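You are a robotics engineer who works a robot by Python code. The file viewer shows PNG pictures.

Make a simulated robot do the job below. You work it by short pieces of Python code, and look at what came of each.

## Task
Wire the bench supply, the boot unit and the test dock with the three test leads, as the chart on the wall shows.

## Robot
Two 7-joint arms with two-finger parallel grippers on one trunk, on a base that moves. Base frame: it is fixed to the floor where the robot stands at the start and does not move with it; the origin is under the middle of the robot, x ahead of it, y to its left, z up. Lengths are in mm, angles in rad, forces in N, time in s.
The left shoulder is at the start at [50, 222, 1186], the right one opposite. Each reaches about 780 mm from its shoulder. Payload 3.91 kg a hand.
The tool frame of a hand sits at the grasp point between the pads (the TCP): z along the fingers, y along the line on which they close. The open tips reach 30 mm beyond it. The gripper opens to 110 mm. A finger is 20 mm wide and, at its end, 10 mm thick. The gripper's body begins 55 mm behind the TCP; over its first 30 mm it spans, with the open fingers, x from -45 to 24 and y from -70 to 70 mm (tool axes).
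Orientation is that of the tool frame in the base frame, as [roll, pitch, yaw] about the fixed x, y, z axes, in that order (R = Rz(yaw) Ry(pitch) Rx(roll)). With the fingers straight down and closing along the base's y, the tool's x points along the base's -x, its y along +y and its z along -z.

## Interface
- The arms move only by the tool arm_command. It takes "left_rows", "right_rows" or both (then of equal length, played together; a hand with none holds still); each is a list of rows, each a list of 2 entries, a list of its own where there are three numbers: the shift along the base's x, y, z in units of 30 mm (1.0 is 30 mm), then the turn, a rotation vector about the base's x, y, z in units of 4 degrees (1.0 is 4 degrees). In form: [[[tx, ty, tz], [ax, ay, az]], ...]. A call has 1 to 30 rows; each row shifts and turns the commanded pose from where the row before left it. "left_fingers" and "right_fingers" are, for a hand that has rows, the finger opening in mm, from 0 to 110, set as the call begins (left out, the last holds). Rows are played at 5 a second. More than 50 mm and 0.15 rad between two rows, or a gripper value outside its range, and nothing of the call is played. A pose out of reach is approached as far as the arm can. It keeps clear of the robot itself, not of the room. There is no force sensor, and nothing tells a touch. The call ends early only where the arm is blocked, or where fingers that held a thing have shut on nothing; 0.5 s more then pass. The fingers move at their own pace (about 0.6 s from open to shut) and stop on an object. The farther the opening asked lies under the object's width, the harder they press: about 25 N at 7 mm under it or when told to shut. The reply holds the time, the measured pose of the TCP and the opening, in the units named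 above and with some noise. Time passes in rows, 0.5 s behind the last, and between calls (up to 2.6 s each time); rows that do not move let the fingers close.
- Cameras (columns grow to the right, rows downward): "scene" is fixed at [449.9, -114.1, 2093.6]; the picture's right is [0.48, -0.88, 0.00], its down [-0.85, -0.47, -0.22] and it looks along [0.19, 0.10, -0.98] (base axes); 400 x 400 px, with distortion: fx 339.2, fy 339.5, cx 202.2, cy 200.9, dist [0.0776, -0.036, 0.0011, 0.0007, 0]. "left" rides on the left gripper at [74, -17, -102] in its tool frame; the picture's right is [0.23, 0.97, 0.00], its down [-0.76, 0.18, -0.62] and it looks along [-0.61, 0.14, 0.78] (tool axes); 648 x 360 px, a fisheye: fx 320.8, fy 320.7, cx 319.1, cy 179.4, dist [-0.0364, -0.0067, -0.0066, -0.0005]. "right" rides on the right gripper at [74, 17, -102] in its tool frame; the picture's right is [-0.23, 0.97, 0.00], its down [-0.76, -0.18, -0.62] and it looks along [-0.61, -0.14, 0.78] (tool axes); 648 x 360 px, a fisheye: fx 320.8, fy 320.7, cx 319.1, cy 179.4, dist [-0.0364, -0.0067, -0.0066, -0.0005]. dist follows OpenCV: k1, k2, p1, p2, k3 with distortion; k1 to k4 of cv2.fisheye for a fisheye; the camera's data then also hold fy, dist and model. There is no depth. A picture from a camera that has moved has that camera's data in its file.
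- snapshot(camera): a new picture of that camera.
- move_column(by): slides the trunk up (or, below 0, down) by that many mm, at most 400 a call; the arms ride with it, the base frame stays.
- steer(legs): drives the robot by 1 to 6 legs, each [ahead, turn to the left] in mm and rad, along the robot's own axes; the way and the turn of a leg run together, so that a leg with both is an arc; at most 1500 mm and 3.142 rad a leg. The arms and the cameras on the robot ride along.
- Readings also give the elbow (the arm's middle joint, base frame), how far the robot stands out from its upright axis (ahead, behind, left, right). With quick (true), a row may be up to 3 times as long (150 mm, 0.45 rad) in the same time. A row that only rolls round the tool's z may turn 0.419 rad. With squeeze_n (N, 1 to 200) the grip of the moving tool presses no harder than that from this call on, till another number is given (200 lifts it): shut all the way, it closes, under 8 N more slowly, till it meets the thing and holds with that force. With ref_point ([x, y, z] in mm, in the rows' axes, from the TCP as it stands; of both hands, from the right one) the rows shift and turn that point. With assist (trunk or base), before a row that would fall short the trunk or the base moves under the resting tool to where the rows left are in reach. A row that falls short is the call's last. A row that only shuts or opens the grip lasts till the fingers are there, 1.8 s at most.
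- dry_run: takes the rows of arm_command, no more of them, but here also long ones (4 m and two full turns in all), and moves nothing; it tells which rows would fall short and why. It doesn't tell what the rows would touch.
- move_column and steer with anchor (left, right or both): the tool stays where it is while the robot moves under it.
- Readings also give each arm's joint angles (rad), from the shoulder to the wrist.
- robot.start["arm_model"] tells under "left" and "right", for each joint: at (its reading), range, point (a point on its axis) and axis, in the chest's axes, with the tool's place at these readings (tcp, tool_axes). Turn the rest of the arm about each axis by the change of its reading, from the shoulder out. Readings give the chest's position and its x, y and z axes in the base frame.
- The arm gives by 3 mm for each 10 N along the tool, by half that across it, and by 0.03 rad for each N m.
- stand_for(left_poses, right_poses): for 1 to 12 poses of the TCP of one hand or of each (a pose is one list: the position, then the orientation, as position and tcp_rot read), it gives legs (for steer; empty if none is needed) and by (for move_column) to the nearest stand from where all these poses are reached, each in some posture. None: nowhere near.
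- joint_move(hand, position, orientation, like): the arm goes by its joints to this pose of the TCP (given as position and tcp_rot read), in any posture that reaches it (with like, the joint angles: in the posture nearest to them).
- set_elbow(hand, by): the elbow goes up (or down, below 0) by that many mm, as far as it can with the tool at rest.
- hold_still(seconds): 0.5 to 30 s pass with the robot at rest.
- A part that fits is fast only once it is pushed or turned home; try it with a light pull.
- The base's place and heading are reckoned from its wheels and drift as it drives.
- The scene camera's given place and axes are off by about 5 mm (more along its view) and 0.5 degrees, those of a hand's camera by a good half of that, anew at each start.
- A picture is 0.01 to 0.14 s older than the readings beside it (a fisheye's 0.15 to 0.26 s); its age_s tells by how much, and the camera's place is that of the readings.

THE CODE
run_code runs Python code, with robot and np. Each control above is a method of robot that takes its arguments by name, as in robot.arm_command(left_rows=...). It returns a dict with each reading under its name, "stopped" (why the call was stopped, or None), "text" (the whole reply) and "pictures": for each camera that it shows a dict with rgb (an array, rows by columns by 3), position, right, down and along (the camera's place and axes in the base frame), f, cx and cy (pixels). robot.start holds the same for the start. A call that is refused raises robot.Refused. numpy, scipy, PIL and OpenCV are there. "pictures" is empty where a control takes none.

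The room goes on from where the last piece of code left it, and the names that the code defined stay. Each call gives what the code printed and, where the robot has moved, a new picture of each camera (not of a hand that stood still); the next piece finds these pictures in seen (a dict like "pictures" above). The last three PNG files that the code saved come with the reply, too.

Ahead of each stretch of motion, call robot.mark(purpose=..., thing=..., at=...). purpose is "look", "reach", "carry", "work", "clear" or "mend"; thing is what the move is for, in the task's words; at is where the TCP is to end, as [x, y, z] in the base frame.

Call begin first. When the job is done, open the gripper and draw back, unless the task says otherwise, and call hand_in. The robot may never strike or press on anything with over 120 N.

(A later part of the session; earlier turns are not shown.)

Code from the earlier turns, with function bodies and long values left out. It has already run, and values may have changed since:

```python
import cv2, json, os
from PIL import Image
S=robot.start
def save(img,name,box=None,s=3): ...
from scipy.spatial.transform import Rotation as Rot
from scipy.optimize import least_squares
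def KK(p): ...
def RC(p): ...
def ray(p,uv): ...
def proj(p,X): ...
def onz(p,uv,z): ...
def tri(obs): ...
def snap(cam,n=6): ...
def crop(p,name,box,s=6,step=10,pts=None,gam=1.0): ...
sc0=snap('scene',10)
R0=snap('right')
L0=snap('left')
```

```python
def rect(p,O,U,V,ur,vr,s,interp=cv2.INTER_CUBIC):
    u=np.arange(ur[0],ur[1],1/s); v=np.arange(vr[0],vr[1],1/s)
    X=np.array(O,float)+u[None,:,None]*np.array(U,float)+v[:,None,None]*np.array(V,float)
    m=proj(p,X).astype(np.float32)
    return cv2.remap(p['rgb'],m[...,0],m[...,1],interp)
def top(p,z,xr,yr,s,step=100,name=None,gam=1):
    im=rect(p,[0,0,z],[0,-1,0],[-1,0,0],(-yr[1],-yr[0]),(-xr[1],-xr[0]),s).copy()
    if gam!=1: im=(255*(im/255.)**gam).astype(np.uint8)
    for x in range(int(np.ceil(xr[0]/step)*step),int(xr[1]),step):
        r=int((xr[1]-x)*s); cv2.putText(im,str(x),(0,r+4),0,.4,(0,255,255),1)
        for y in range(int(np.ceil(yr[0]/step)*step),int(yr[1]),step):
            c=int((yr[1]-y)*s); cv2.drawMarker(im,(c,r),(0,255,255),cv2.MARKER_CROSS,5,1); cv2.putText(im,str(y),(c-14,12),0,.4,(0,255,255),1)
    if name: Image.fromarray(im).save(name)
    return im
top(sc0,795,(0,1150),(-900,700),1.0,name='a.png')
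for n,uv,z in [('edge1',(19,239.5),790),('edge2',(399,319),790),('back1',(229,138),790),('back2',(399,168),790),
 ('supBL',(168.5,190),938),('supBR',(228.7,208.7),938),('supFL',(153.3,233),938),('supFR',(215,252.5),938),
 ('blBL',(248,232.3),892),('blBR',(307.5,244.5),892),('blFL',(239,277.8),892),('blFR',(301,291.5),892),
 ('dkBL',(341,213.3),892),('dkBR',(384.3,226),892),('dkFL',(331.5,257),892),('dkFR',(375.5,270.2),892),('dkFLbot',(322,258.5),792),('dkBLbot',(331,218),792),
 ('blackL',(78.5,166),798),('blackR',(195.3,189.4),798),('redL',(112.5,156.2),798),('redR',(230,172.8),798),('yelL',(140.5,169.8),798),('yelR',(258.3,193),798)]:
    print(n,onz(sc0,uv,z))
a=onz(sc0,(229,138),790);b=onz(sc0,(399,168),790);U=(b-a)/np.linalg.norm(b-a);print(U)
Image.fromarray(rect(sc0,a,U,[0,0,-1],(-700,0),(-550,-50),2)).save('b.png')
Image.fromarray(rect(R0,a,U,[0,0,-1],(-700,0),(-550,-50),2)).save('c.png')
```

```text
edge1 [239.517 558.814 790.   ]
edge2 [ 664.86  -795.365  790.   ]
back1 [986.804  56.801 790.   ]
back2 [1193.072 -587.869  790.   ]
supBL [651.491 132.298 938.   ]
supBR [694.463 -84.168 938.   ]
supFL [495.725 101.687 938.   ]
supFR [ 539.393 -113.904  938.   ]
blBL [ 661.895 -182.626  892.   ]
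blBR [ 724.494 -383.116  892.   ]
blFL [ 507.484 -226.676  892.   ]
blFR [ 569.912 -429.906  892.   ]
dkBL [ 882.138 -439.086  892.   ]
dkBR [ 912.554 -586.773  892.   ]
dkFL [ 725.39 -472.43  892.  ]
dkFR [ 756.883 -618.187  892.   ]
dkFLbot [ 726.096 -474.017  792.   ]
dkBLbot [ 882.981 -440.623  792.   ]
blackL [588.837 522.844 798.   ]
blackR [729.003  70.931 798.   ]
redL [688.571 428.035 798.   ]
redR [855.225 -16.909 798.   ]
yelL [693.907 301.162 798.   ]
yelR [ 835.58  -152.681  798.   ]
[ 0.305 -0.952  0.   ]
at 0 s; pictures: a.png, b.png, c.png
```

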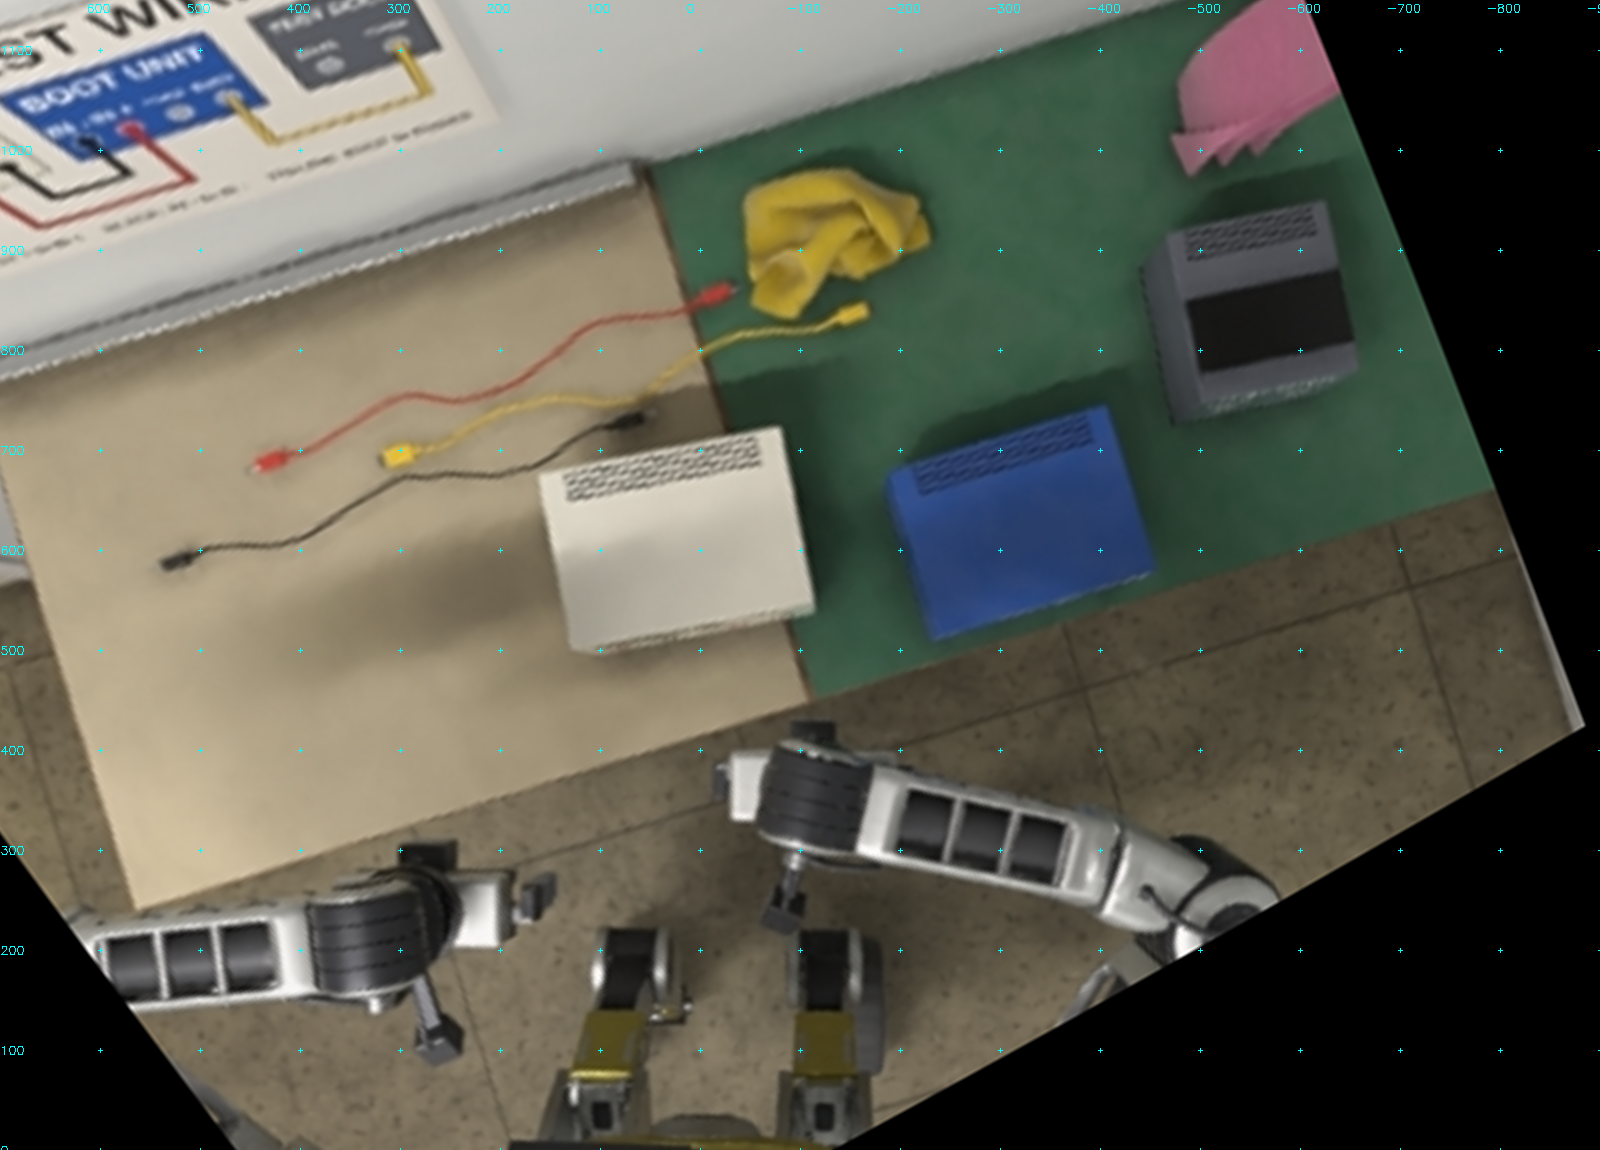

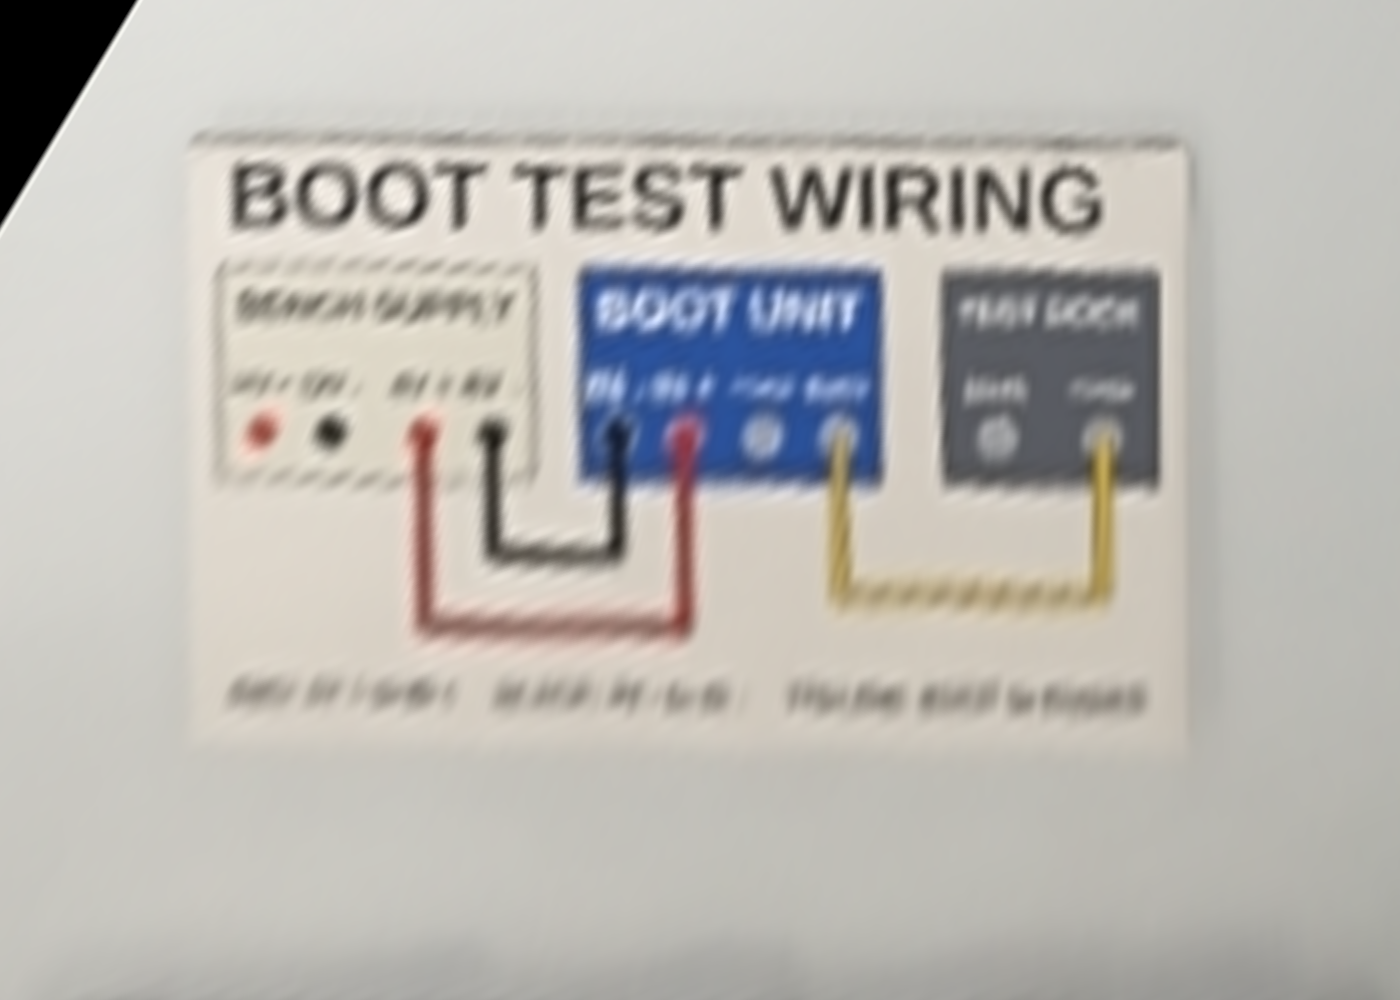

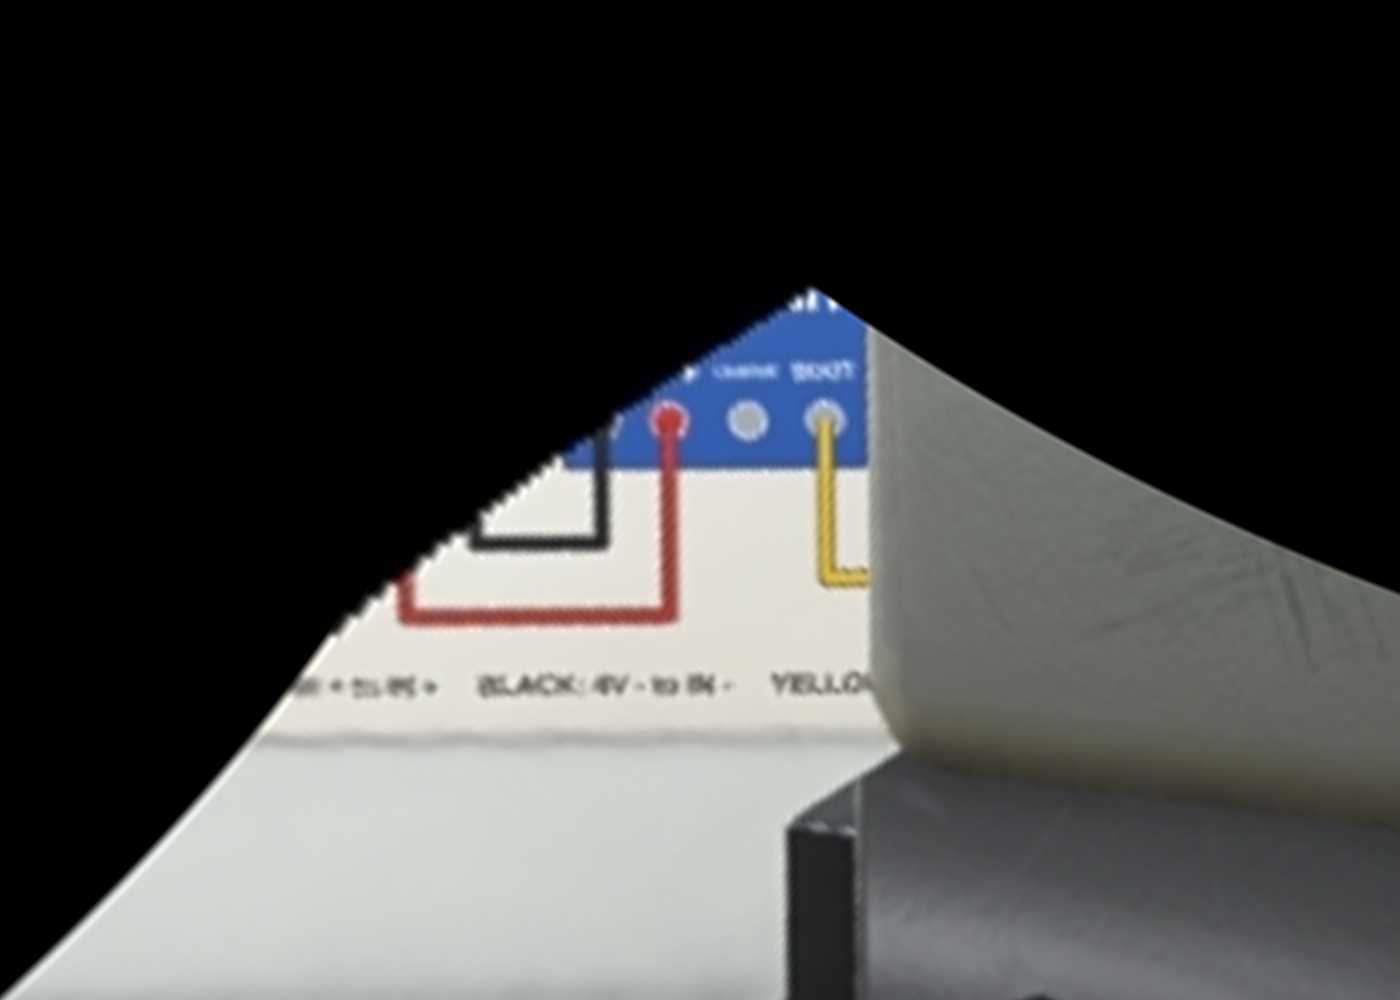

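```python
def RT(psi,th,roll=0):
    psi,th=np.radians([psi,th])
    z=np.array([np.sin(th)*np.cos(psi),np.sin(th)*np.sin(psi),-np.cos(th)]); x=np.array([np.cos(th)*np.cos(psi),np.cos(th)*np.sin(psi),np.sin(th)])
    R=np.array([x,np.cross(z,x),z]).T
    return Rot.from_rotvec(np.radians(roll)*np.array([np.cos(psi),np.sin(psi),0])).as_matrix()@R
def rpy(R): return Rot.from_matrix(R).as_euler('xyz')
def Rm(e): return Rot.from_euler('xyz',e).as_matrix()
def hd(psi): return np.array([np.cos(np.radians(psi)),np.sin(np.radians(psi)),0])
CAM={}
for h,p in(('left',L0),('right',R0)):
    R=Rm(S[h+'_tcp_rot']); P=np.array(S[h+'_position'])
    CAM[h]=(R.T@(p['position']-P),R.T@RC(p)); print(h,CAM[h])
def camat(h,P,R,rgb=None):
    p=dict(L0 if h=='left' else R0); t,C=CAM[h]; C=R@C
    p.update(position=np.array(P)+R@t,right=C[:,0],down=C[:,1],along=C[:,2])
    if rgb is not None: p['rgb']=rgb
    return p
pt=camat('right',np.zeros(3),np.eye(3))
ims=[]
for y in(-55,55):
    im=rect(pt,[0,y,0],[1,0,0],[0,0,1],(-30,30),(-50,40),10); im=(255*(im/255.)**.6).astype(np.uint8).copy()
    for x in range(-30,30,10):
        for z in range(-50,40,10): cv2.drawMarker(im,((x+30)*10,(z+50)*10),(0,255,255) if (x,z)!=(0,0) else (255,0,0),cv2.MARKER_CROSS,7,1)
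    ims.append(im)
Image.fromarray(np.hstack(ims)).save('a.png')
print(onz(pt,[(107,270),(535,209),(560,262),(90,322)],-55))
for z in(1300,1200,1000,800): print(z,onz(sc0,[(65,350),(112,367),(135,385)],z))
for z in(100,300,500,700): print(z,onz(sc0,[(127,308),(172,335)],z))
crop(sc0,'b.png',(0,225,300,400),5)
def pose(X,psi,th,zoff=24): 
    R=RT(psi,th); return list(np.array(X)-zoff*R[:,2])+list(rpy(R))
for n,l,r in [('black',[pose((589,523,798),107,40),pose((565,600,800),107,40)],[pose((706,145,798),-73,40)]),
  ('red',[pose((688,428,798),107,40)],[pose((855,-17,798),-73,40)]),
  ('ins',[pose((518,-86,835),11.4,40),pose((470,-50,835),11.4,40)],[pose((470,-272,835),17,40),pose((519,-308,835),17,40)])]:
    print(n,robot.stand_for(left_poses=l,right_poses=r))
```

```text
left (array([  72.288,  -16.405, -101.419]), array([[ 0.231, -0.762, -0.605],
       [ 0.973,  0.179,  0.145],
       [-0.002, -0.623,  0.783]]))
right (array([  72.914,   17.195, -103.537]), array([[-0.227, -0.761, -0.608],
       [ 0.974, -0.178, -0.141],
       [-0.   , -0.624,  0.782]]))
[[  13.152  -70.833  -55.   ]
 [  12.826   60.875  -55.   ]
 [ -21.552   84.195  -55.   ]
 [ -33.744 -136.658  -55.   ]]
1300 [[ 176.55    70.632 1300.   ]
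 [ 195.785  -35.392 1300.   ]
 [ 189.948  -96.221 1300.   ]]
1200 [[ 142.105   93.909 1200.   ]
 [ 163.765  -25.474 1200.   ]
 [ 157.191  -93.969 1200.   ]]
1000 [[  73.217  140.465 1000.   ]
 [  99.724   -5.639 1000.   ]
 [  91.679  -89.463 1000.   ]]
800 [[  4.328 187.02  800.   ]
 [ 35.683  14.197 800.   ]
 [ 26.167 -84.957 800.   ]]
100 [[ 100.445  171.811  100.   ]
 [  99.638 -118.136  100.   ]]
300 [[ 135.503  143.128  300.   ]
 [ 134.776 -117.731  300.   ]]
500 [[ 170.56   114.445  500.   ]
 [ 169.915 -117.326  500.   ]]
700 [[ 205.618   85.762  700.   ]
 [ 205.054 -116.922  700.   ]]
black {'stopped': None, 'text': 'legs: [[0.0, 0.588], [270.4, 0.0], [0.0, -0.326]]\nby: -200.0', 'legs': [[0.0, 0.588], [270.4, 0.0], [0.0, -0.326]], 'by': -200.0, 'pictures': {}}
red {'stopped': None, 'text': 'legs: [[300.0, 0.0], [0.0, 0.524]]\nby: -300.0', 'legs': [[300.0, 0.0], [0.0, 0.524]], 'by': -300.0, 'pictures': {}}
ins {'stopped': None, 'text': 'legs: [[0.0, -1.571], [75.0, 0.0], [0.0, 1.571]]\nby: 0.0', 'legs': [[0.0, -1.571], [75.0, 0.0], [0.0, 1.571]], 'by': 0.0, 'pictures': {}}
at 0 s; pictures: scene, a.png, b.png
```

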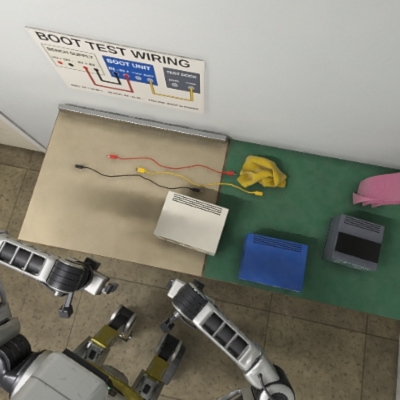

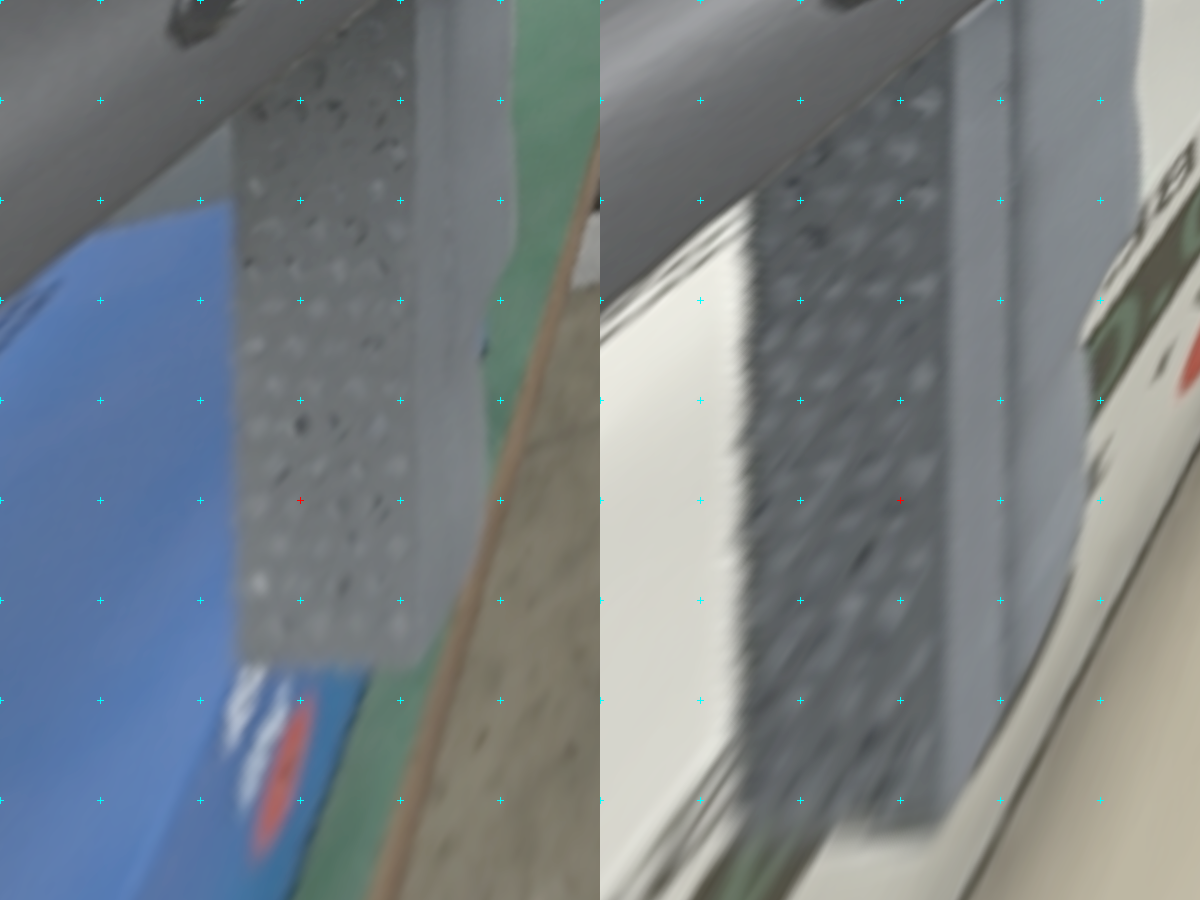

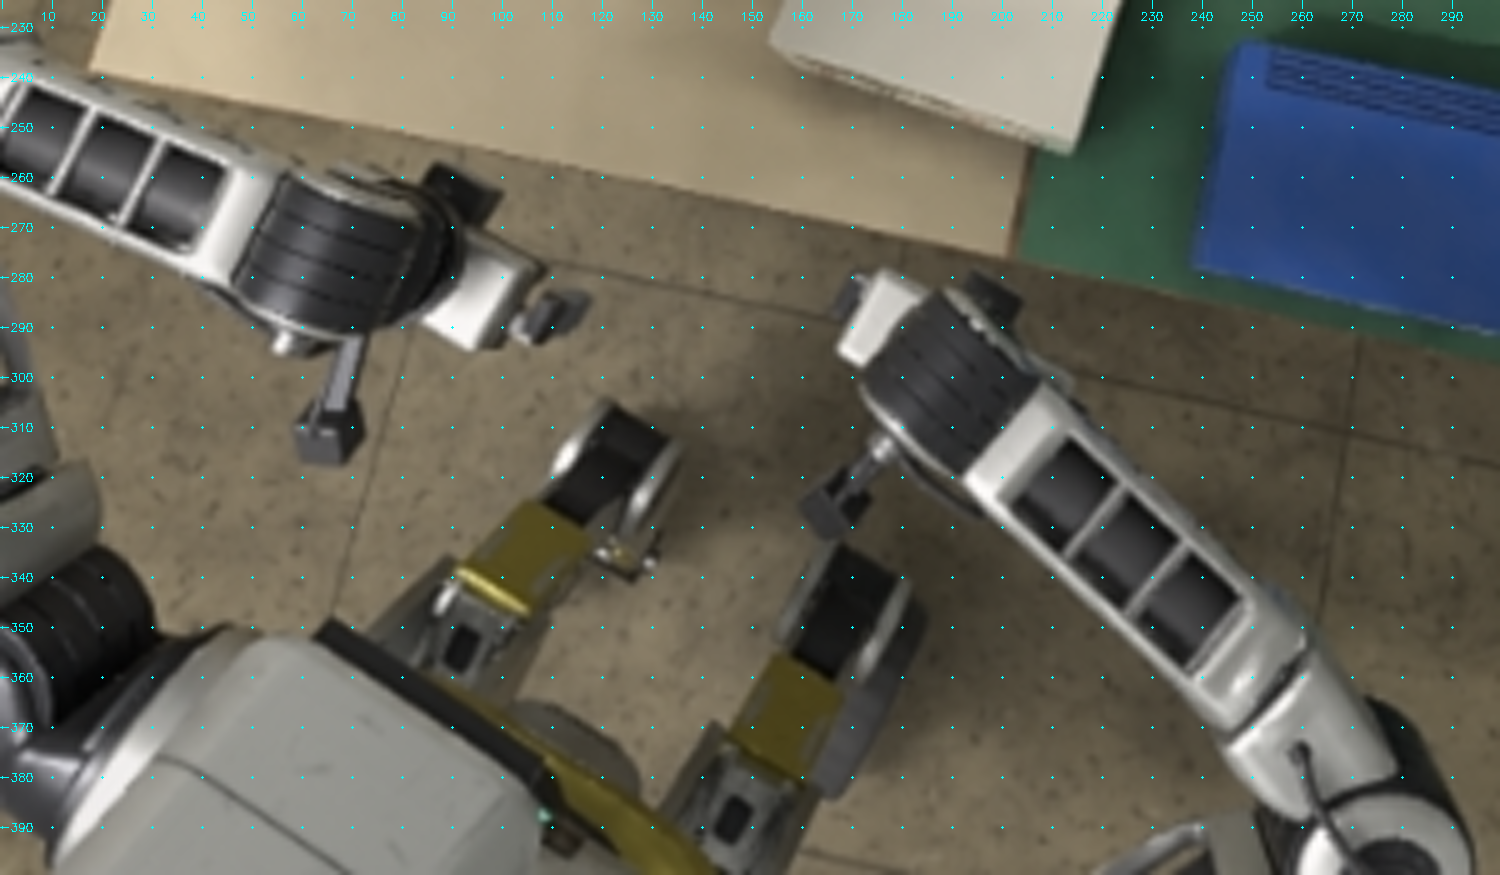

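```python
AM=S['arm_model']
def fk(h,q):
    m=AM[h]; R=np.eye(3); t=np.zeros(3); pts=[]
    for i in range(7):
        a=np.array(m['axis'][i]); a=a/np.linalg.norm(a); p=np.array(m['point'][i]); pts.append(R@p+t)
        Ri=cv2.Rodrigues(a*(q[i]-m['at'][i]))[0]; t=t+R@(p-Ri@p); R=R@Ri
    return R@np.array(m['tcp'])+t, R@np.array(m['tool_axes']).T, np.array(pts)
def ik(h,P,R,q0,w=0.5):
    lo,hi=np.array(AM[h]['range']).T
    def f(q):
        p,r,_=fk(h,q); return np.r_[p-P,200*cv2.Rodrigues(r@R.T)[0].ravel(),w*(q-q0)]
    s=least_squares(f,np.clip(q0,lo+.031,hi-.031),bounds=(lo+.03,hi-.03),max_nfev=40)
    return s.x,np.linalg.norm(s.fun[:6])
TA=17.4
def DL(d,l,z=0): return d*hd(TA)+l*hd(TA+90)+np.array([0,0,z])
def toDL(X): return np.array([X@hd(TA),X@hd(TA+90),X[2]])
def Rz(a): return Rot.from_euler('z',a,degrees=True).as_matrix()
def rel(stand,P,R):
    x,y,a,dz=stand; return Rz(-a)@(np.array(P)-[x,y,dz]),Rz(-a)@R
def gp(X,psi,th,zoff=22):
    R=RT(psi,th); return np.array(X,float)-zoff*R[:,2],R
def sf(h,stand,X,psi,th):
    P,R=rel(stand,*gp(X,psi,th)); r=robot.stand_for(**{h+'_poses':[list(P)+list(rpy(R))]}); return r['text'].replace('\n',' ')
for n,a,b in [('blackL',(82,166.4),(75,165.6)),('blackR',(191,189),(199.5,189.9)),('redL',(116,156.5),(109,155.8)),('redR',(226.5,172.5),(233.7,173)),('yelL',(144,170.2),(137,169.3)),('yelR',(254.6,192.4),(262,193.4))]:
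    v=onz(sc0,b,798)-onz(sc0,a,798); print(n,np.degrees(np.arctan2(v[1],v[0])),np.linalg.norm(v))
import time; t0=time.time()
for st in [(0,0,0,0),(0,0,-10,0),(0,0,0,-80),(0,0,-10,-80)]:
    print(st)
    for h,X,psi in [('left',(518,-86,835),11.4),('left',(470,-95,835),11.4),('left',(470,-50,835),11.4),('right',(470,-272,835),17),('right',(519,-308,835),17)]:
        print('  ',h,X,sf(h,st,X,psi,42))
print(time.time()-t0)
```

```text
blackL 112.23425978112381 27.73136276742678
blackR -67.35750265337313 33.718428172930096
redL 113.0869356433621 28.084693735935225
redR -65.3374190361506 28.67258279856504
yelL 111.34432803354048 28.1365817284579
yelR -69.1354153522128 29.042745599063966
(0, 0, 0, 0)
   left (518, -86, 835) legs: [[75.0, 0.0]] by: 0.0
   left (470, -95, 835) legs: [] by: -100.0
   left (470, -50, 835) legs: [] by: 0.0
   right (470, -272, 835) legs: [] by: 0.0
   right (519, -308, 835) legs: [] by: 0.0
(0, 0, -10, 0)
   left (518, -86, 835) legs: [] by: 0.0
   left (470, -95, 835) legs: [] by: 0.0
   left (470, -50, 835) legs: [] by: 0.0
   right (470, -272, 835) legs: [] by: 0.0
   right (519, -308, 835) legs: [] by: 0.0
(0, 0, 0, -80)
   left (518, -86, 835) legs: [[75.0, 0.0]] by: 0.0
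   left (470, -95, 835) legs: [] by: 0.0
   left (470, -50, 835) legs: [] by: 0.0
   right (470, -272, 835) legs: [] by: 0.0
   right (519, -308, 835) legs: [] by: 0.0
(0, 0, -10, -80)
   left (518, -86, 835) legs: [[0.0, -1.571], [75.0, 0.0], [0.0, 1.571]] by: 0.0
   left (470, -95, 835) legs: [[75.0, 0.0]] by: 0.0
   left (470, -50, 835) legs: [] by: 0.0
   right (470, -272, 835) legs: [] by: 0.0
   right (519, -308, 835) legs: [] by: 0.0
2.9411001205444336
at 0 s; pictures: scene
```

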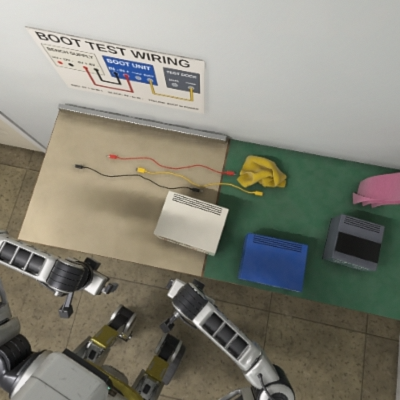

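```python
CH=np.array([0.8,0,1186.2])
def family(h,P,R,n=14):
    lo,hi=np.array(AM[h]['range']).T; out=[]; rng=np.random.default_rng(0)
    for i in range(n):
        q0=rng.uniform(lo,hi)*0.7+0.3*(lo+hi)/2
        q,e=ik(h,P-CH,R,q0,0.3)
        if e<1: out.append((q,fk(h,q)[2][3]+CH))
    return sorted(out,key=lambda o:o[1][2])
def show(h,stand,X,psi,th,n=12):
    P,R=rel(stand,*gp(X,psi,th)); print(h,stand,X,psi,'wrist',(P-190*R[:,2]).round(),sf(h,stand,X,psi,th))
    for q,e in family(h,P,R,n): print('   ',q.round(2),'elbow DL',toDL(Rz(stand[2])@e+[stand[0],stand[1],stand[3]]).round())
show('left',(0,0,-10,0),(518,-86,835),11.4,42)
show('right',(0,0,-10,0),(505,-262,835),17,42)
show('left',(200,35,20,-80),(589,523,798),112,42)
show('right',(200,35,20,-80),(680,170,798),-60,42)
show('left',(220,40,20,-80),(688,428,798),113,42)
show('right',(220,40,20,-80),(855,-17,798),-65,42)
```

```text
left (0, 0, -10, 0) (518, -86, 835) 11.4 wrist [393. -47. 993.] legs: [] by: 0.0
    [ 0.43 -0.22 -0.7   1.39 -0.53 -1.5  -2.09] elbow DL [232.  43. 932.]
    [ 0.47 -0.18 -0.76  1.39  2.68  1.53  1.1 ] elbow DL [245.  48. 934.]
    [ 0.83  0.05 -1.27  1.39  0.06 -1.62 -1.61] elbow DL [343.  66. 989.]
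    [ 1.01  0.08 -1.52  1.39  0.3  -1.58 -1.42] elbow DL [ 374.   60. 1030.]
    [ 1.02  0.08 -1.53  1.39 -2.83  1.58  1.73] elbow DL [ 376.   60. 1032.]
    [ 1.02  0.08 -1.53  1.39 -2.83  1.58  1.73] elbow DL [ 376.   60. 1032.]
    [ 1.03  0.08 -1.54  1.39 -2.82  1.58  1.74] elbow DL [ 377.   59. 1034.]
    [ 1.16  0.07 -1.71  1.39 -2.67  1.52  1.86] elbow DL [ 391.   50. 1066.]
    [ 1.19  0.07 -1.74  1.39  0.5  -1.51 -1.26] elbow DL [ 392.   48. 1071.]
    [ 1.44 -0.02 -2.09  1.39  0.8  -1.34 -1.03] elbow DL [ 397.   17. 1139.]
right (0, 0, -10, 0) (505, -262, 835) 17 wrist [ 416. -235.  993.] legs: [] by: 0.0
    [ 0.25 -0.05  0.08  1.71 -2.83  1.32 -0.54] elbow DL [  30. -253.  903.]
    [ 0.32  0.43 -0.37  1.71 -2.58  1.11 -0.06] elbow DL [ -19. -371.  932.]
    [ 0.44  0.62 -0.64  1.71 -2.49  0.98  0.16] elbow DL [ -25. -422.  969.]
    [ 0.45  0.63 -0.65  1.71 -2.49  0.97  0.17] elbow DL [ -25. -424.  970.]
    [ 0.45  0.63 -0.66  1.71  0.65 -0.97 -2.97] elbow DL [ -25. -425.  971.]
    [ 0.5   0.68 -0.74  1.71 -2.47  0.93  0.23] elbow DL [ -25. -436.  983.]
    [ 0.8   0.83 -1.18  1.71 -2.43  0.76  0.51] elbow DL [ -12. -478. 1042.]
    [ 1.01  0.87 -1.47  1.71  0.71 -0.66 -2.46] elbow DL [   2. -492. 1078.]
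    [ 1.11  0.87 -1.61  1.71 -2.45  0.62  0.77] elbow DL [   9. -496. 1094.]
    [ 1.34  0.84 -1.91  1.71 -2.51  0.52  1.  ] elbow DL [  29. -501. 1130.]
    [ 1.42  0.81 -2.04  1.71  0.59 -0.48 -2.03] elbow DL [  38. -500. 1146.]
left (200, 35, 20, -80) (589, 523, 798) 112 wrist [ 537.  184. 1036.] legs: [[75.0, 0.0]] by: 0.0
    [ 0.73  0.11 -0.32  1.17 -0.46 -1.96 -1.54] elbow DL [452. 235. 898.]
    [ 0.71 -0.24  0.24  1.17 -1.08 -1.71 -1.81] elbow DL [449. 142. 899.]
    [ 0.76 -0.37  0.47  1.17 -1.3  -1.57 -1.86] elbow DL [453. 108. 916.]
    [ 1.01  0.44 -1.08  1.17  0.4  -1.98 -1.07] elbow DL [476. 319. 967.]
    [ 1.03  0.45 -1.12  1.17  0.43 -1.97 -1.05] elbow DL [478. 322. 972.]
    [ 1.05  0.46 -1.16  1.17 -2.67  1.96  2.12] elbow DL [479. 324. 976.]
    [ 1.1   0.47 -1.25  1.17  0.56 -1.94 -0.98] elbow DL [483. 328. 987.]
    [ 1.18  0.49 -1.4   1.17  0.7  -1.89 -0.91] elbow DL [ 489.  332. 1006.]
    [ 1.54  0.43 -2.09  1.17  1.25 -1.61 -0.72] elbow DL [ 514.  319. 1089.]
right (200, 35, 20, -80) (680, 170, 798) -60 wrist [ 473.  102. 1036.] legs: [[0.0, 0.785], [106.1, 0.0], [0.0, -0.785]] by: 0.0
    [ 1.22 -0.22 -1.55  0.82 -2.37  1.98  2.4 ] elbow DL [ 526. -148. 1008.]
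    [ 1.22 -0.22 -1.55  0.82  0.77 -1.98 -0.74] elbow DL [ 526. -148. 1008.]
    [ 1.22 -0.22 -1.55  0.82  0.77 -1.98 -0.74] elbow DL [ 526. -148. 1008.]
    [ 1.22 -0.22 -1.55  0.82  0.77 -1.98 -0.74] elbow DL [ 526. -148. 1008.]
    [ 1.22 -0.22 -1.55  0.82  0.77 -1.98 -0.74] elbow DL [ 526. -148. 1008.]
    [ 1.22 -0.22 -1.55  0.82  0.77 -1.98 -0.74] elbow DL [ 526. -148. 1008.]
    [ 1.22 -0.22 -1.55  0.82  0.77 -1.98 -0.74] elbow DL [ 526. -148. 1008.]
    [ 1.5  -0.31 -2.17  0.82  1.5  -1.71 -0.61] elbow DL [ 534. -128. 1076.]
left (220, 40, 20, -80) (688, 428, 798) 113 wrist [ 580.   63. 1036.] legs: [[150.0, 0.0]] by: 0.0
    [ 1.   -0.26 -0.12  0.58  2.39  1.81  1.8 ] elbow DL [518. 130. 967.]
    [ 1.   -0.25 -0.16  0.58 -0.7  -1.82 -1.33] elbow DL [519. 133. 967.]
    [ 1.   -0.34  0.14  0.58 -1.02 -1.75 -1.39] elbow DL [514. 113. 970.]
    [ 1.01 -0.37  0.27  0.58 -1.14 -1.72 -1.41] elbow DL [513. 105. 973.]
    [ 1.07 -0.1  -0.71  0.58 -0.1  -1.89 -1.17] elbow DL [530. 166. 978.]
    [ 1.14 -0.04 -1.04  0.58  0.27 -1.88 -1.06] elbow DL [538. 181. 993.]
    [ 1.2  -0.01 -1.23  0.58  0.48 -1.86 -1.  ] elbow DL [ 542.  187. 1004.]
    [ 1.2  -0.01 -1.26  0.58 -2.63  1.85  2.15] elbow DL [ 543.  187. 1005.]
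    [ 1.49 -0.07 -2.31  0.58  1.59 -1.59 -0.84] elbow DL [ 558.  173. 1070.]
right (220, 40, 20, -80) (855, -17, 798) -65 wrist [ 565. -129. 1036.] legs: [[0.0, 0.785], [106.1, 0.0], [0.0, -0.785]] by: 0.0
    [ 0.85 -0.06 -0.28  0.91  2.57  1.82  1.58] elbow DL [ 517. -214.  925.]
    [ 0.87 -0.   -0.4   0.91 -0.44 -1.85 -1.51] elbow DL [ 521. -228.  928.]
    [ 0.84 -0.28  0.2   0.91 -1.07 -1.64 -1.72] elbow DL [ 506. -158.  929.]
    [ 0.85 -0.32  0.27  0.91 -1.14 -1.61 -1.74] elbow DL [ 505. -150.  933.]
    [ 0.87 -0.37  0.4   0.91  1.88  1.56  1.38] elbow DL [ 504. -136.  939.]
    [ 1.    0.17 -0.87  0.91  0.08 -1.88 -1.28] elbow DL [ 540. -272.  956.]
    [ 1.05  0.21 -1.02  0.91  0.25 -1.87 -1.2 ] elbow DL [ 546. -282.  970.]
    [ 1.08  0.23 -1.08  0.91 -2.83  1.87  1.96] elbow DL [ 548. -285.  975.]
    [ 1.11  0.24 -1.17  0.91  0.4  -1.85 -1.14] elbow DL [ 552. -289.  984.]
    [ 1.6   0.15 -2.35  0.91  1.5  -1.44 -0.85] elbow DL [ 581. -264. 1101.]
at 0 s; pictures: scene
```

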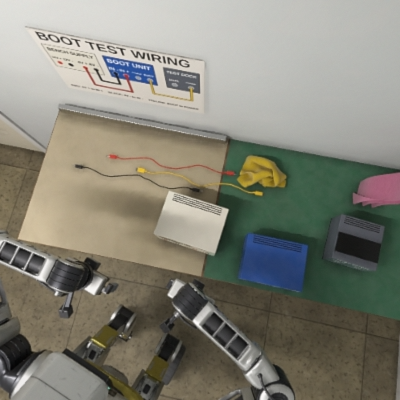

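```python
def ike(h,P,R,q0,ez):
    lo,hi=np.array(AM[h]['range']).T; q0=np.array(q0,float)
    def f(q):
        p,r,pts=fk(h,q); return np.r_[p+CH-P,200*cv2.Rodrigues(r@R.T)[0].ravel(),0.05*(pts[3][2]+CH[2]-ez),0.05*(q-q0)]
    s=least_squares(f,np.clip(q0,lo+.031,hi-.031),bounds=(lo+.03,hi-.03),max_nfev=60)
    return s.x,np.linalg.norm(s.fun[:6])
def ST(d,l,h,dz=0): X=DL(d,l); return (X[0],X[1],h+TA,dz)
def show2(n,h,stand,X,psi,th=30,j7=1.5):
    P,R=rel(stand,*gp(X,psi,th)); W=P-190*R[:,2]; print(n,h,'P',P.round(),'wrist',W.round(),sf(h,stand,X,psi,th))
    for de in(-50,0,50):
        q,e=ike(h,P,R,[1.3,.3,-1.5,1.2,-2.2,1.5,j7],(W[2]+1186)/2+de)
        print('   ',de,q.round(2),round(e,1),toDL(Rz(stand[2])@(fk(h,q)[2][3]+CH)+[stand[0],stand[1],stand[3]]).round())
sb=ST(215,0,15); sr=ST(230,-35,2,-50); si=ST(0,-60,-20)
show2('bL','left',sb,(589,523,798),110)
show2('bL2','left',sb,(550,605,805),110)
show2('bR','right',sb,(695,154,798),-70)
show2('rL','left',sr,(688,428,798),112)
show2('rR','right',sr,(855,-17,798),-66)
show2('4V-','left',si,(518,-86,835),11.4)
show2('4V+pre','left',si,(460,-47,835),11.4)
show2('IN-pre','right',si,(455,-277,835),17,j7=0)
show2('IN+','right',si,(519,-308,835),17,j7=0)
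```

```text
bL left P [568. 171. 817.] wrist [547.  78. 982.] legs: [[75.0, 0.0]] by: -100.0
    -50 [ 1.01  0.09 -1.11  0.79 -2.72  1.64  1.99] 0.0 [ 452.  302. 1034.]
    0 [ 1.23  0.12 -1.69  0.79 -2.16  1.49  2.17] 0.0 [ 472.  317. 1084.]
    50 [ 1.44  0.03 -2.28  0.79 -1.61  1.27  2.24] 0.0 [ 492.  298. 1134.]
bL2 left P [579. 261. 824.] wrist [558. 168. 989.] legs: [[75.0, 0.0]] by: -100.0
    -50 [ 1.    0.29 -1.08  0.88 -2.68  1.6   1.88] 0.0 [ 430.  357. 1037.]
    0 [ 1.22  0.33 -1.63  0.88 -2.21  1.45  2.05] 0.0 [ 447.  373. 1087.]
    50 [ 1.44  0.26 -2.18  0.88 -1.75  1.24  2.14] 0.0 [ 469.  361. 1137.]
bR right P [ 464. -176.  817.] wrist [484. -83. 982.] legs: [] by: -100.0
    -50 [ 1.    0.32 -1.35  1.24 -2.32  1.89  2.68] 0.0 [ 578. -209. 1034.]
    0 [ 1.22  0.32 -1.72  1.24 -2.    1.72  2.8 ] 0.0 [ 602. -205. 1084.]
    50 [ 1.42  0.26 -2.08  1.24 -1.7   1.51  2.86] 0.0 [ 615. -183. 1134.]
rL left P [563. 207. 867.] wrist [ 567.  112. 1032.] legs: [[0.0, -0.785], [106.1, 0.0], [0.0, 0.785]] by: 0.0
    -50 [ 1.1   0.17 -1.12  0.85 -2.58  1.82  2.16] 0.0 [ 539.  232. 1009.]
    0 [ 1.31  0.22 -1.64  0.85 -2.07  1.66  2.31] 0.0 [ 556.  243. 1059.]
    50 [ 1.52  0.14 -2.17  0.85 -1.59  1.44  2.37] 0.0 [ 568.  226. 1109.]
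rR right P [ 571. -246.  867.] wrist [ 564. -151. 1032.] legs: [[75.0, 0.0]] by: 0.0
    -50 [ 1.09  0.29 -1.14  0.94 -2.57  1.75  2.02] 0.0 [ 552. -314. 1009.]
    0 [ 1.3   0.33 -1.63  0.94 -2.14  1.6   2.18] 0.0 [ 569. -323. 1059.]
    50 [ 1.51  0.27 -2.11  0.94 -1.72  1.4   2.25] 0.0 [ 581. -307. 1109.]
4V- left P [490.  -9. 854.] wrist [ 398.  -32. 1019.] legs: [] by: 0.0
    -50 [ 1.1   0.14 -1.55  1.47 -2.55  1.51  1.63] 0.0 [ 381.   60. 1052.]
    0 [ 1.3   0.12 -1.8   1.47 -2.35  1.38  1.79] 0.0 [ 398.   48. 1102.]
    50 [ 1.49  0.05 -2.04  1.47 -2.17  1.22  1.92] 0.0 [ 401.   27. 1152.]
4V+pre left P [430.  28. 854.] wrist [ 338.    5. 1019.] legs: [] by: 0.0
    -50 [ 1.1   0.3  -1.63  1.79 -2.57  1.6   1.79] 0.0 [ 389.  107. 1052.]
    0 [ 1.3   0.26 -1.85  1.79 -2.42  1.47  1.95] 0.0 [ 407.   91. 1102.]
    50 [ 1.49  0.19 -2.06  1.79 -2.28  1.33  2.1 ] 0.0 [ 413.   67. 1152.]
IN-pre right P [ 436. -203.  854.] wrist [ 347. -235. 1019.] legs: [] by: 0.0
    -50 [ 0.68  0.99 -1.12  2.04 -2.46  1.08  0.72] 0.0 [   2. -551. 1052.]
    0 [ 1.05  1.03 -1.56  2.04 -2.44  0.94  0.91] 0.0 [  26. -567. 1102.]
    50 [ 1.43  0.99 -2.02  2.04 -2.45  0.81  1.12] 0.0 [  55. -571. 1152.]
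IN+ right P [ 502. -231.  854.] wrist [ 412. -263. 1019.] legs: [] by: 0.0
    -50 [ 0.77  0.92 -1.08  1.78 -2.3   1.01  0.5 ] 0.0 [  28. -547. 1052.]
    0 [ 1.09  0.97 -1.51  1.78 -2.24  0.86  0.66] 0.0 [  46. -563. 1102.]
    50 [ 1.43  0.94 -1.96  1.78 -2.2   0.69  0.84] 0.0 [  70. -566. 1152.]
at 0 s; pictures: scene
```

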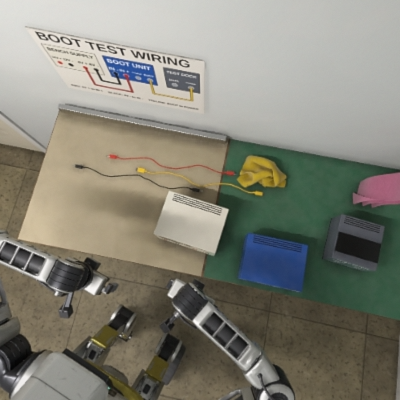

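```python
from scipy.interpolate import PchipInterpolator
CMD={'left':dict(P=np.array([306.2,153.6,1135.6]),a=np.array([-180.,0,0])),'right':dict(P=np.array([389.7,-107.9,1120.3]),a=np.array([180.,0,0]))}
LOG=[]; LAST=dict(S)
def curve(h,wps):
    K=np.array([np.r_[CMD[h]['P'],CMD[h]['a']]]+[np.r_[w[0],w[1],w[2],(w[3] if len(w)>3 else 0)] for w in wps],float)
    return K
def seglen(K,step,rstep):
    d=np.diff(K,axis=0); return np.maximum(np.maximum(np.linalg.norm(d[:,:3],axis=1)/step,np.radians(np.linalg.norm(d[:,3:],axis=1))/rstep),1e-3)
def sample(K,n,step,rstep):
    s=np.r_[0,np.cumsum(seglen(K,step,rstep))]
    D=PchipInterpolator(s,K)(np.linspace(0,s[-1],400)); u=np.r_[0,np.cumsum(seglen(D,step/1000,rstep/1000))]/1000
    if n is None: return u[-1]
    t=np.linspace(0,u[-1],n+1); return np.array([np.interp(t,u,D[:,k]) for k in range(6)]).T
def torows(Q):
    rows=[]
    for a,b in zip(Q[:-1],Q[1:]):
        rv=Rot.from_matrix(RT(*b[3:])@RT(*a[3:]).T).as_rotvec()
        rows.append([list(map(float,(b[:3]-a[:3])/30)),list(map(float,np.degrees(rv)/4))])
    return rows
def plan(step=40,rstep=.14,nmin=1,**w):
    Ks={h:curve(h,v) for h,v in w.items()}
    n=max(nmin,max(int(np.ceil(sample(K,None,step,rstep)-1e-6)) for K in Ks.values()))
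    return {h:sample(K,n,step,rstep) for h,K in Ks.items()}
def rep(r,hs=('left','right')):
    print('t',r.get('time'),'stopped',r['stopped'],'base',r.get('robot x, y, heading'),'chest',r.get('chest position'))
    for h in hs:
        e=Rot.from_matrix(Rm(r[h+'_tcp_rot'])@RT(*CMD[h]['a']).T).as_rotvec()
        print(' ',h,r[h+'_position'],'err',(np.array(r[h+'_position'])-CMD[h]['P']).round(1),np.degrees(e).round(2),'w',r[h+'_gripper_width'],'q',np.round(r[h+'_joint angles'],2),'elb',r[h+'_elbow'])
def play(Q,i0=0,i1=None,quiet=False,**kw):
    global LAST
    n=len(next(iter(Q.values())))-1; i1=n if i1 is None else i1
    while i0<i1:
        j=min(i1,i0+30)
        r=robot.arm_command(**{h+'_rows':torows(q[i0:j+1]) for h,q in Q.items()},**kw)
        for h,q in Q.items(): CMD[h]=dict(P=q[j,:3].copy(),a=q[j,3:].copy())
        LAST=r; LOG.append((r,{h:dict(v) for h,v in CMD.items()})); i0=j
        if r['stopped']: print(r['text']); break
    if not quiet: rep(r)
    return r
def dry(Q,k=2):
    n=len(next(iter(Q.values())))-1; idx=sorted(set(list(range(0,n+1,k))+[n]))
    print(robot.dry_run(**{h+'_rows':torows(q[idx]) for h,q in Q.items()})['text'])
Q=plan(left=[((560,225,985),87,30)],right=[((490,-150,1020),-90,30)],rstep=.147)
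print(len(Q['left'])); dry(Q)
```

```text
34
every row is in reach
at 0 s; pictures: scene
```

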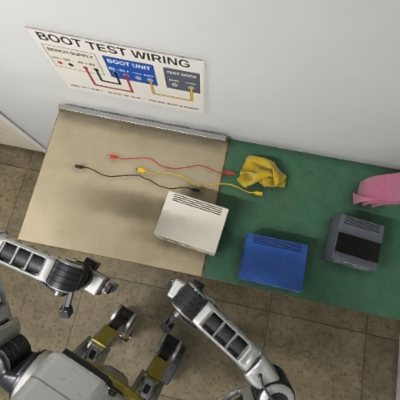

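```python
robot.mark(purpose='reach',thing='black test lead',at=[560,225,985])
r=play(Q,0,5,left_fingers=40,right_fingers=40)
R1=snap('right'); L1=snap('left')
def camerr(h,p):
    R=RT(*CMD[h]['a']); t=np.array([74,-17 if h=='left' else 17,-102.])
    print(h,'cam vs cmd',(p['position']-CMD[h]['P']-R@t).round(1),np.degrees(Rot.from_matrix(RC(p)@(R@CAM[h][1]).T).as_rotvec()).round(2))
camerr('left',L1);camerr('right',R1)
print(r['pictures']['right']['position'],R1['position'])
Image.fromarray(np.vstack([rect(R1,[512,-231,892],hd(17-90),[0,0,-1],(-20,230),(-10,110),5),rect(R1,[725,-473,892],hd(12-90),[0,0,-1],(-20,230),(-10,110),5)])).save('a.png')
```

```text
t 1.5 stopped None base [-1.5, -1.0, -0.001] chest [-0.7, -0.3, 1184.2]
  left [344.1, 164.7, 1111.2] err [-0.6  0.3 -1.6] [0.1  0.29 0.3 ] w 40.0 q [ 1.89  0.87 -1.52  2.08 -1.16  1.7  -1.18] elb [246.8, 436.7, 1250.3]
  right [404.4, -113.6, 1104.5] err [-0.5  0.7 -0.6] [-0.05  0.17 -0.02] w 39.6 q [ 1.78  0.63 -1.47  1.81 -1.28  1.72 -1.21] elb [298.4, -377.6, 1238.7]
left cam vs cmd [ 1.6 -0.5 -0.2] [-0.05  0.24  0.28]
right cam vs cmd [-1.7  0.2 -0.1] [ 0.02  0.11 -0.02]
Traceback (most recent call last):
  File "code10", line 9, in <module>
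    print(r['pictures']['right']['position'],R1['position'])
          ~~~~~~~~~~~~~^^^^^^^^^
KeyError: 'right'
at 2 s; pictures: scene, right, left
```

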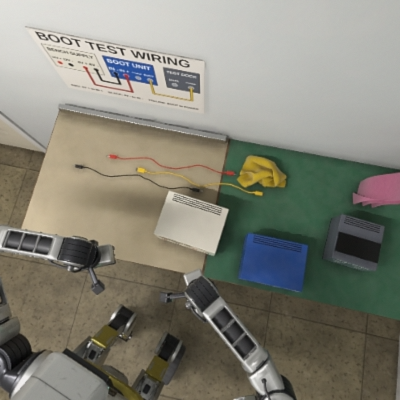

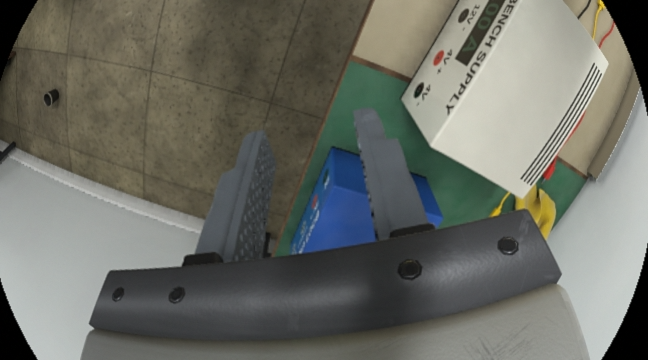

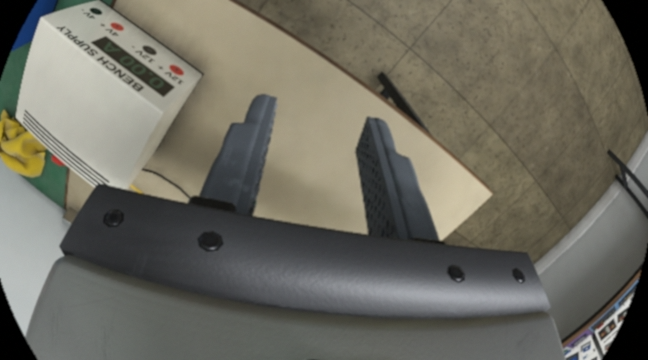

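```python
print('floor thing',onz(R1,(51,98),20))
r=play(Q,5,19,quiet=True)
R2=snap('right'); L2=snap('left'); camerr('left',L2);camerr('right',R2)
r=play(Q,19)
R3=snap('right'); L3=snap('left'); camerr('left',L3);camerr('right',R3)
Image.fromarray(cv2.resize(np.vstack([R2['rgb'],L2['rgb']]),None,fx=2,fy=2,interpolation=cv2.INTER_CUBIC)).save('a.png')
```

```text
floor thing [ -648.014 -1159.974    20.   ]
left cam vs cmd [-1.6  1.   0.1] [ 0.11 -0.19 -0.09]
right cam vs cmd [-1.9 -1.9  1.6] [ 0.1  -0.29 -0.21]
t 8.1 stopped None base [-1.5, -1.0, -0.001] chest [-1.0, 0.1, 1184.9]
  left [559.6, 226.5, 983.4] err [-0.4  1.5 -1.6] [0.14 0.12 0.05] w 40.0 q [ 1.65  0.36 -1.85  1.14 -1.79  1.72  2.28] elb [337.9, 308.1, 1200.8]
  right [487.9, -151.1, 1020.6] err [-2.1 -1.1  0.6] [0.03 0.23 0.03] w 39.6 q [ 1.83  0.29 -1.95  1.42 -1.53  1.78  2.63] elb [334.3, -286.6, 1255.4]
left cam vs cmd [-0.3  1.9 -1.5] [-0.05  0.3  -0.  ]
right cam vs cmd [-1.6 -1.   1.3] [-0.05  0.2  -0.1 ]
at 8 s; pictures: scene, right, left, a.png
```

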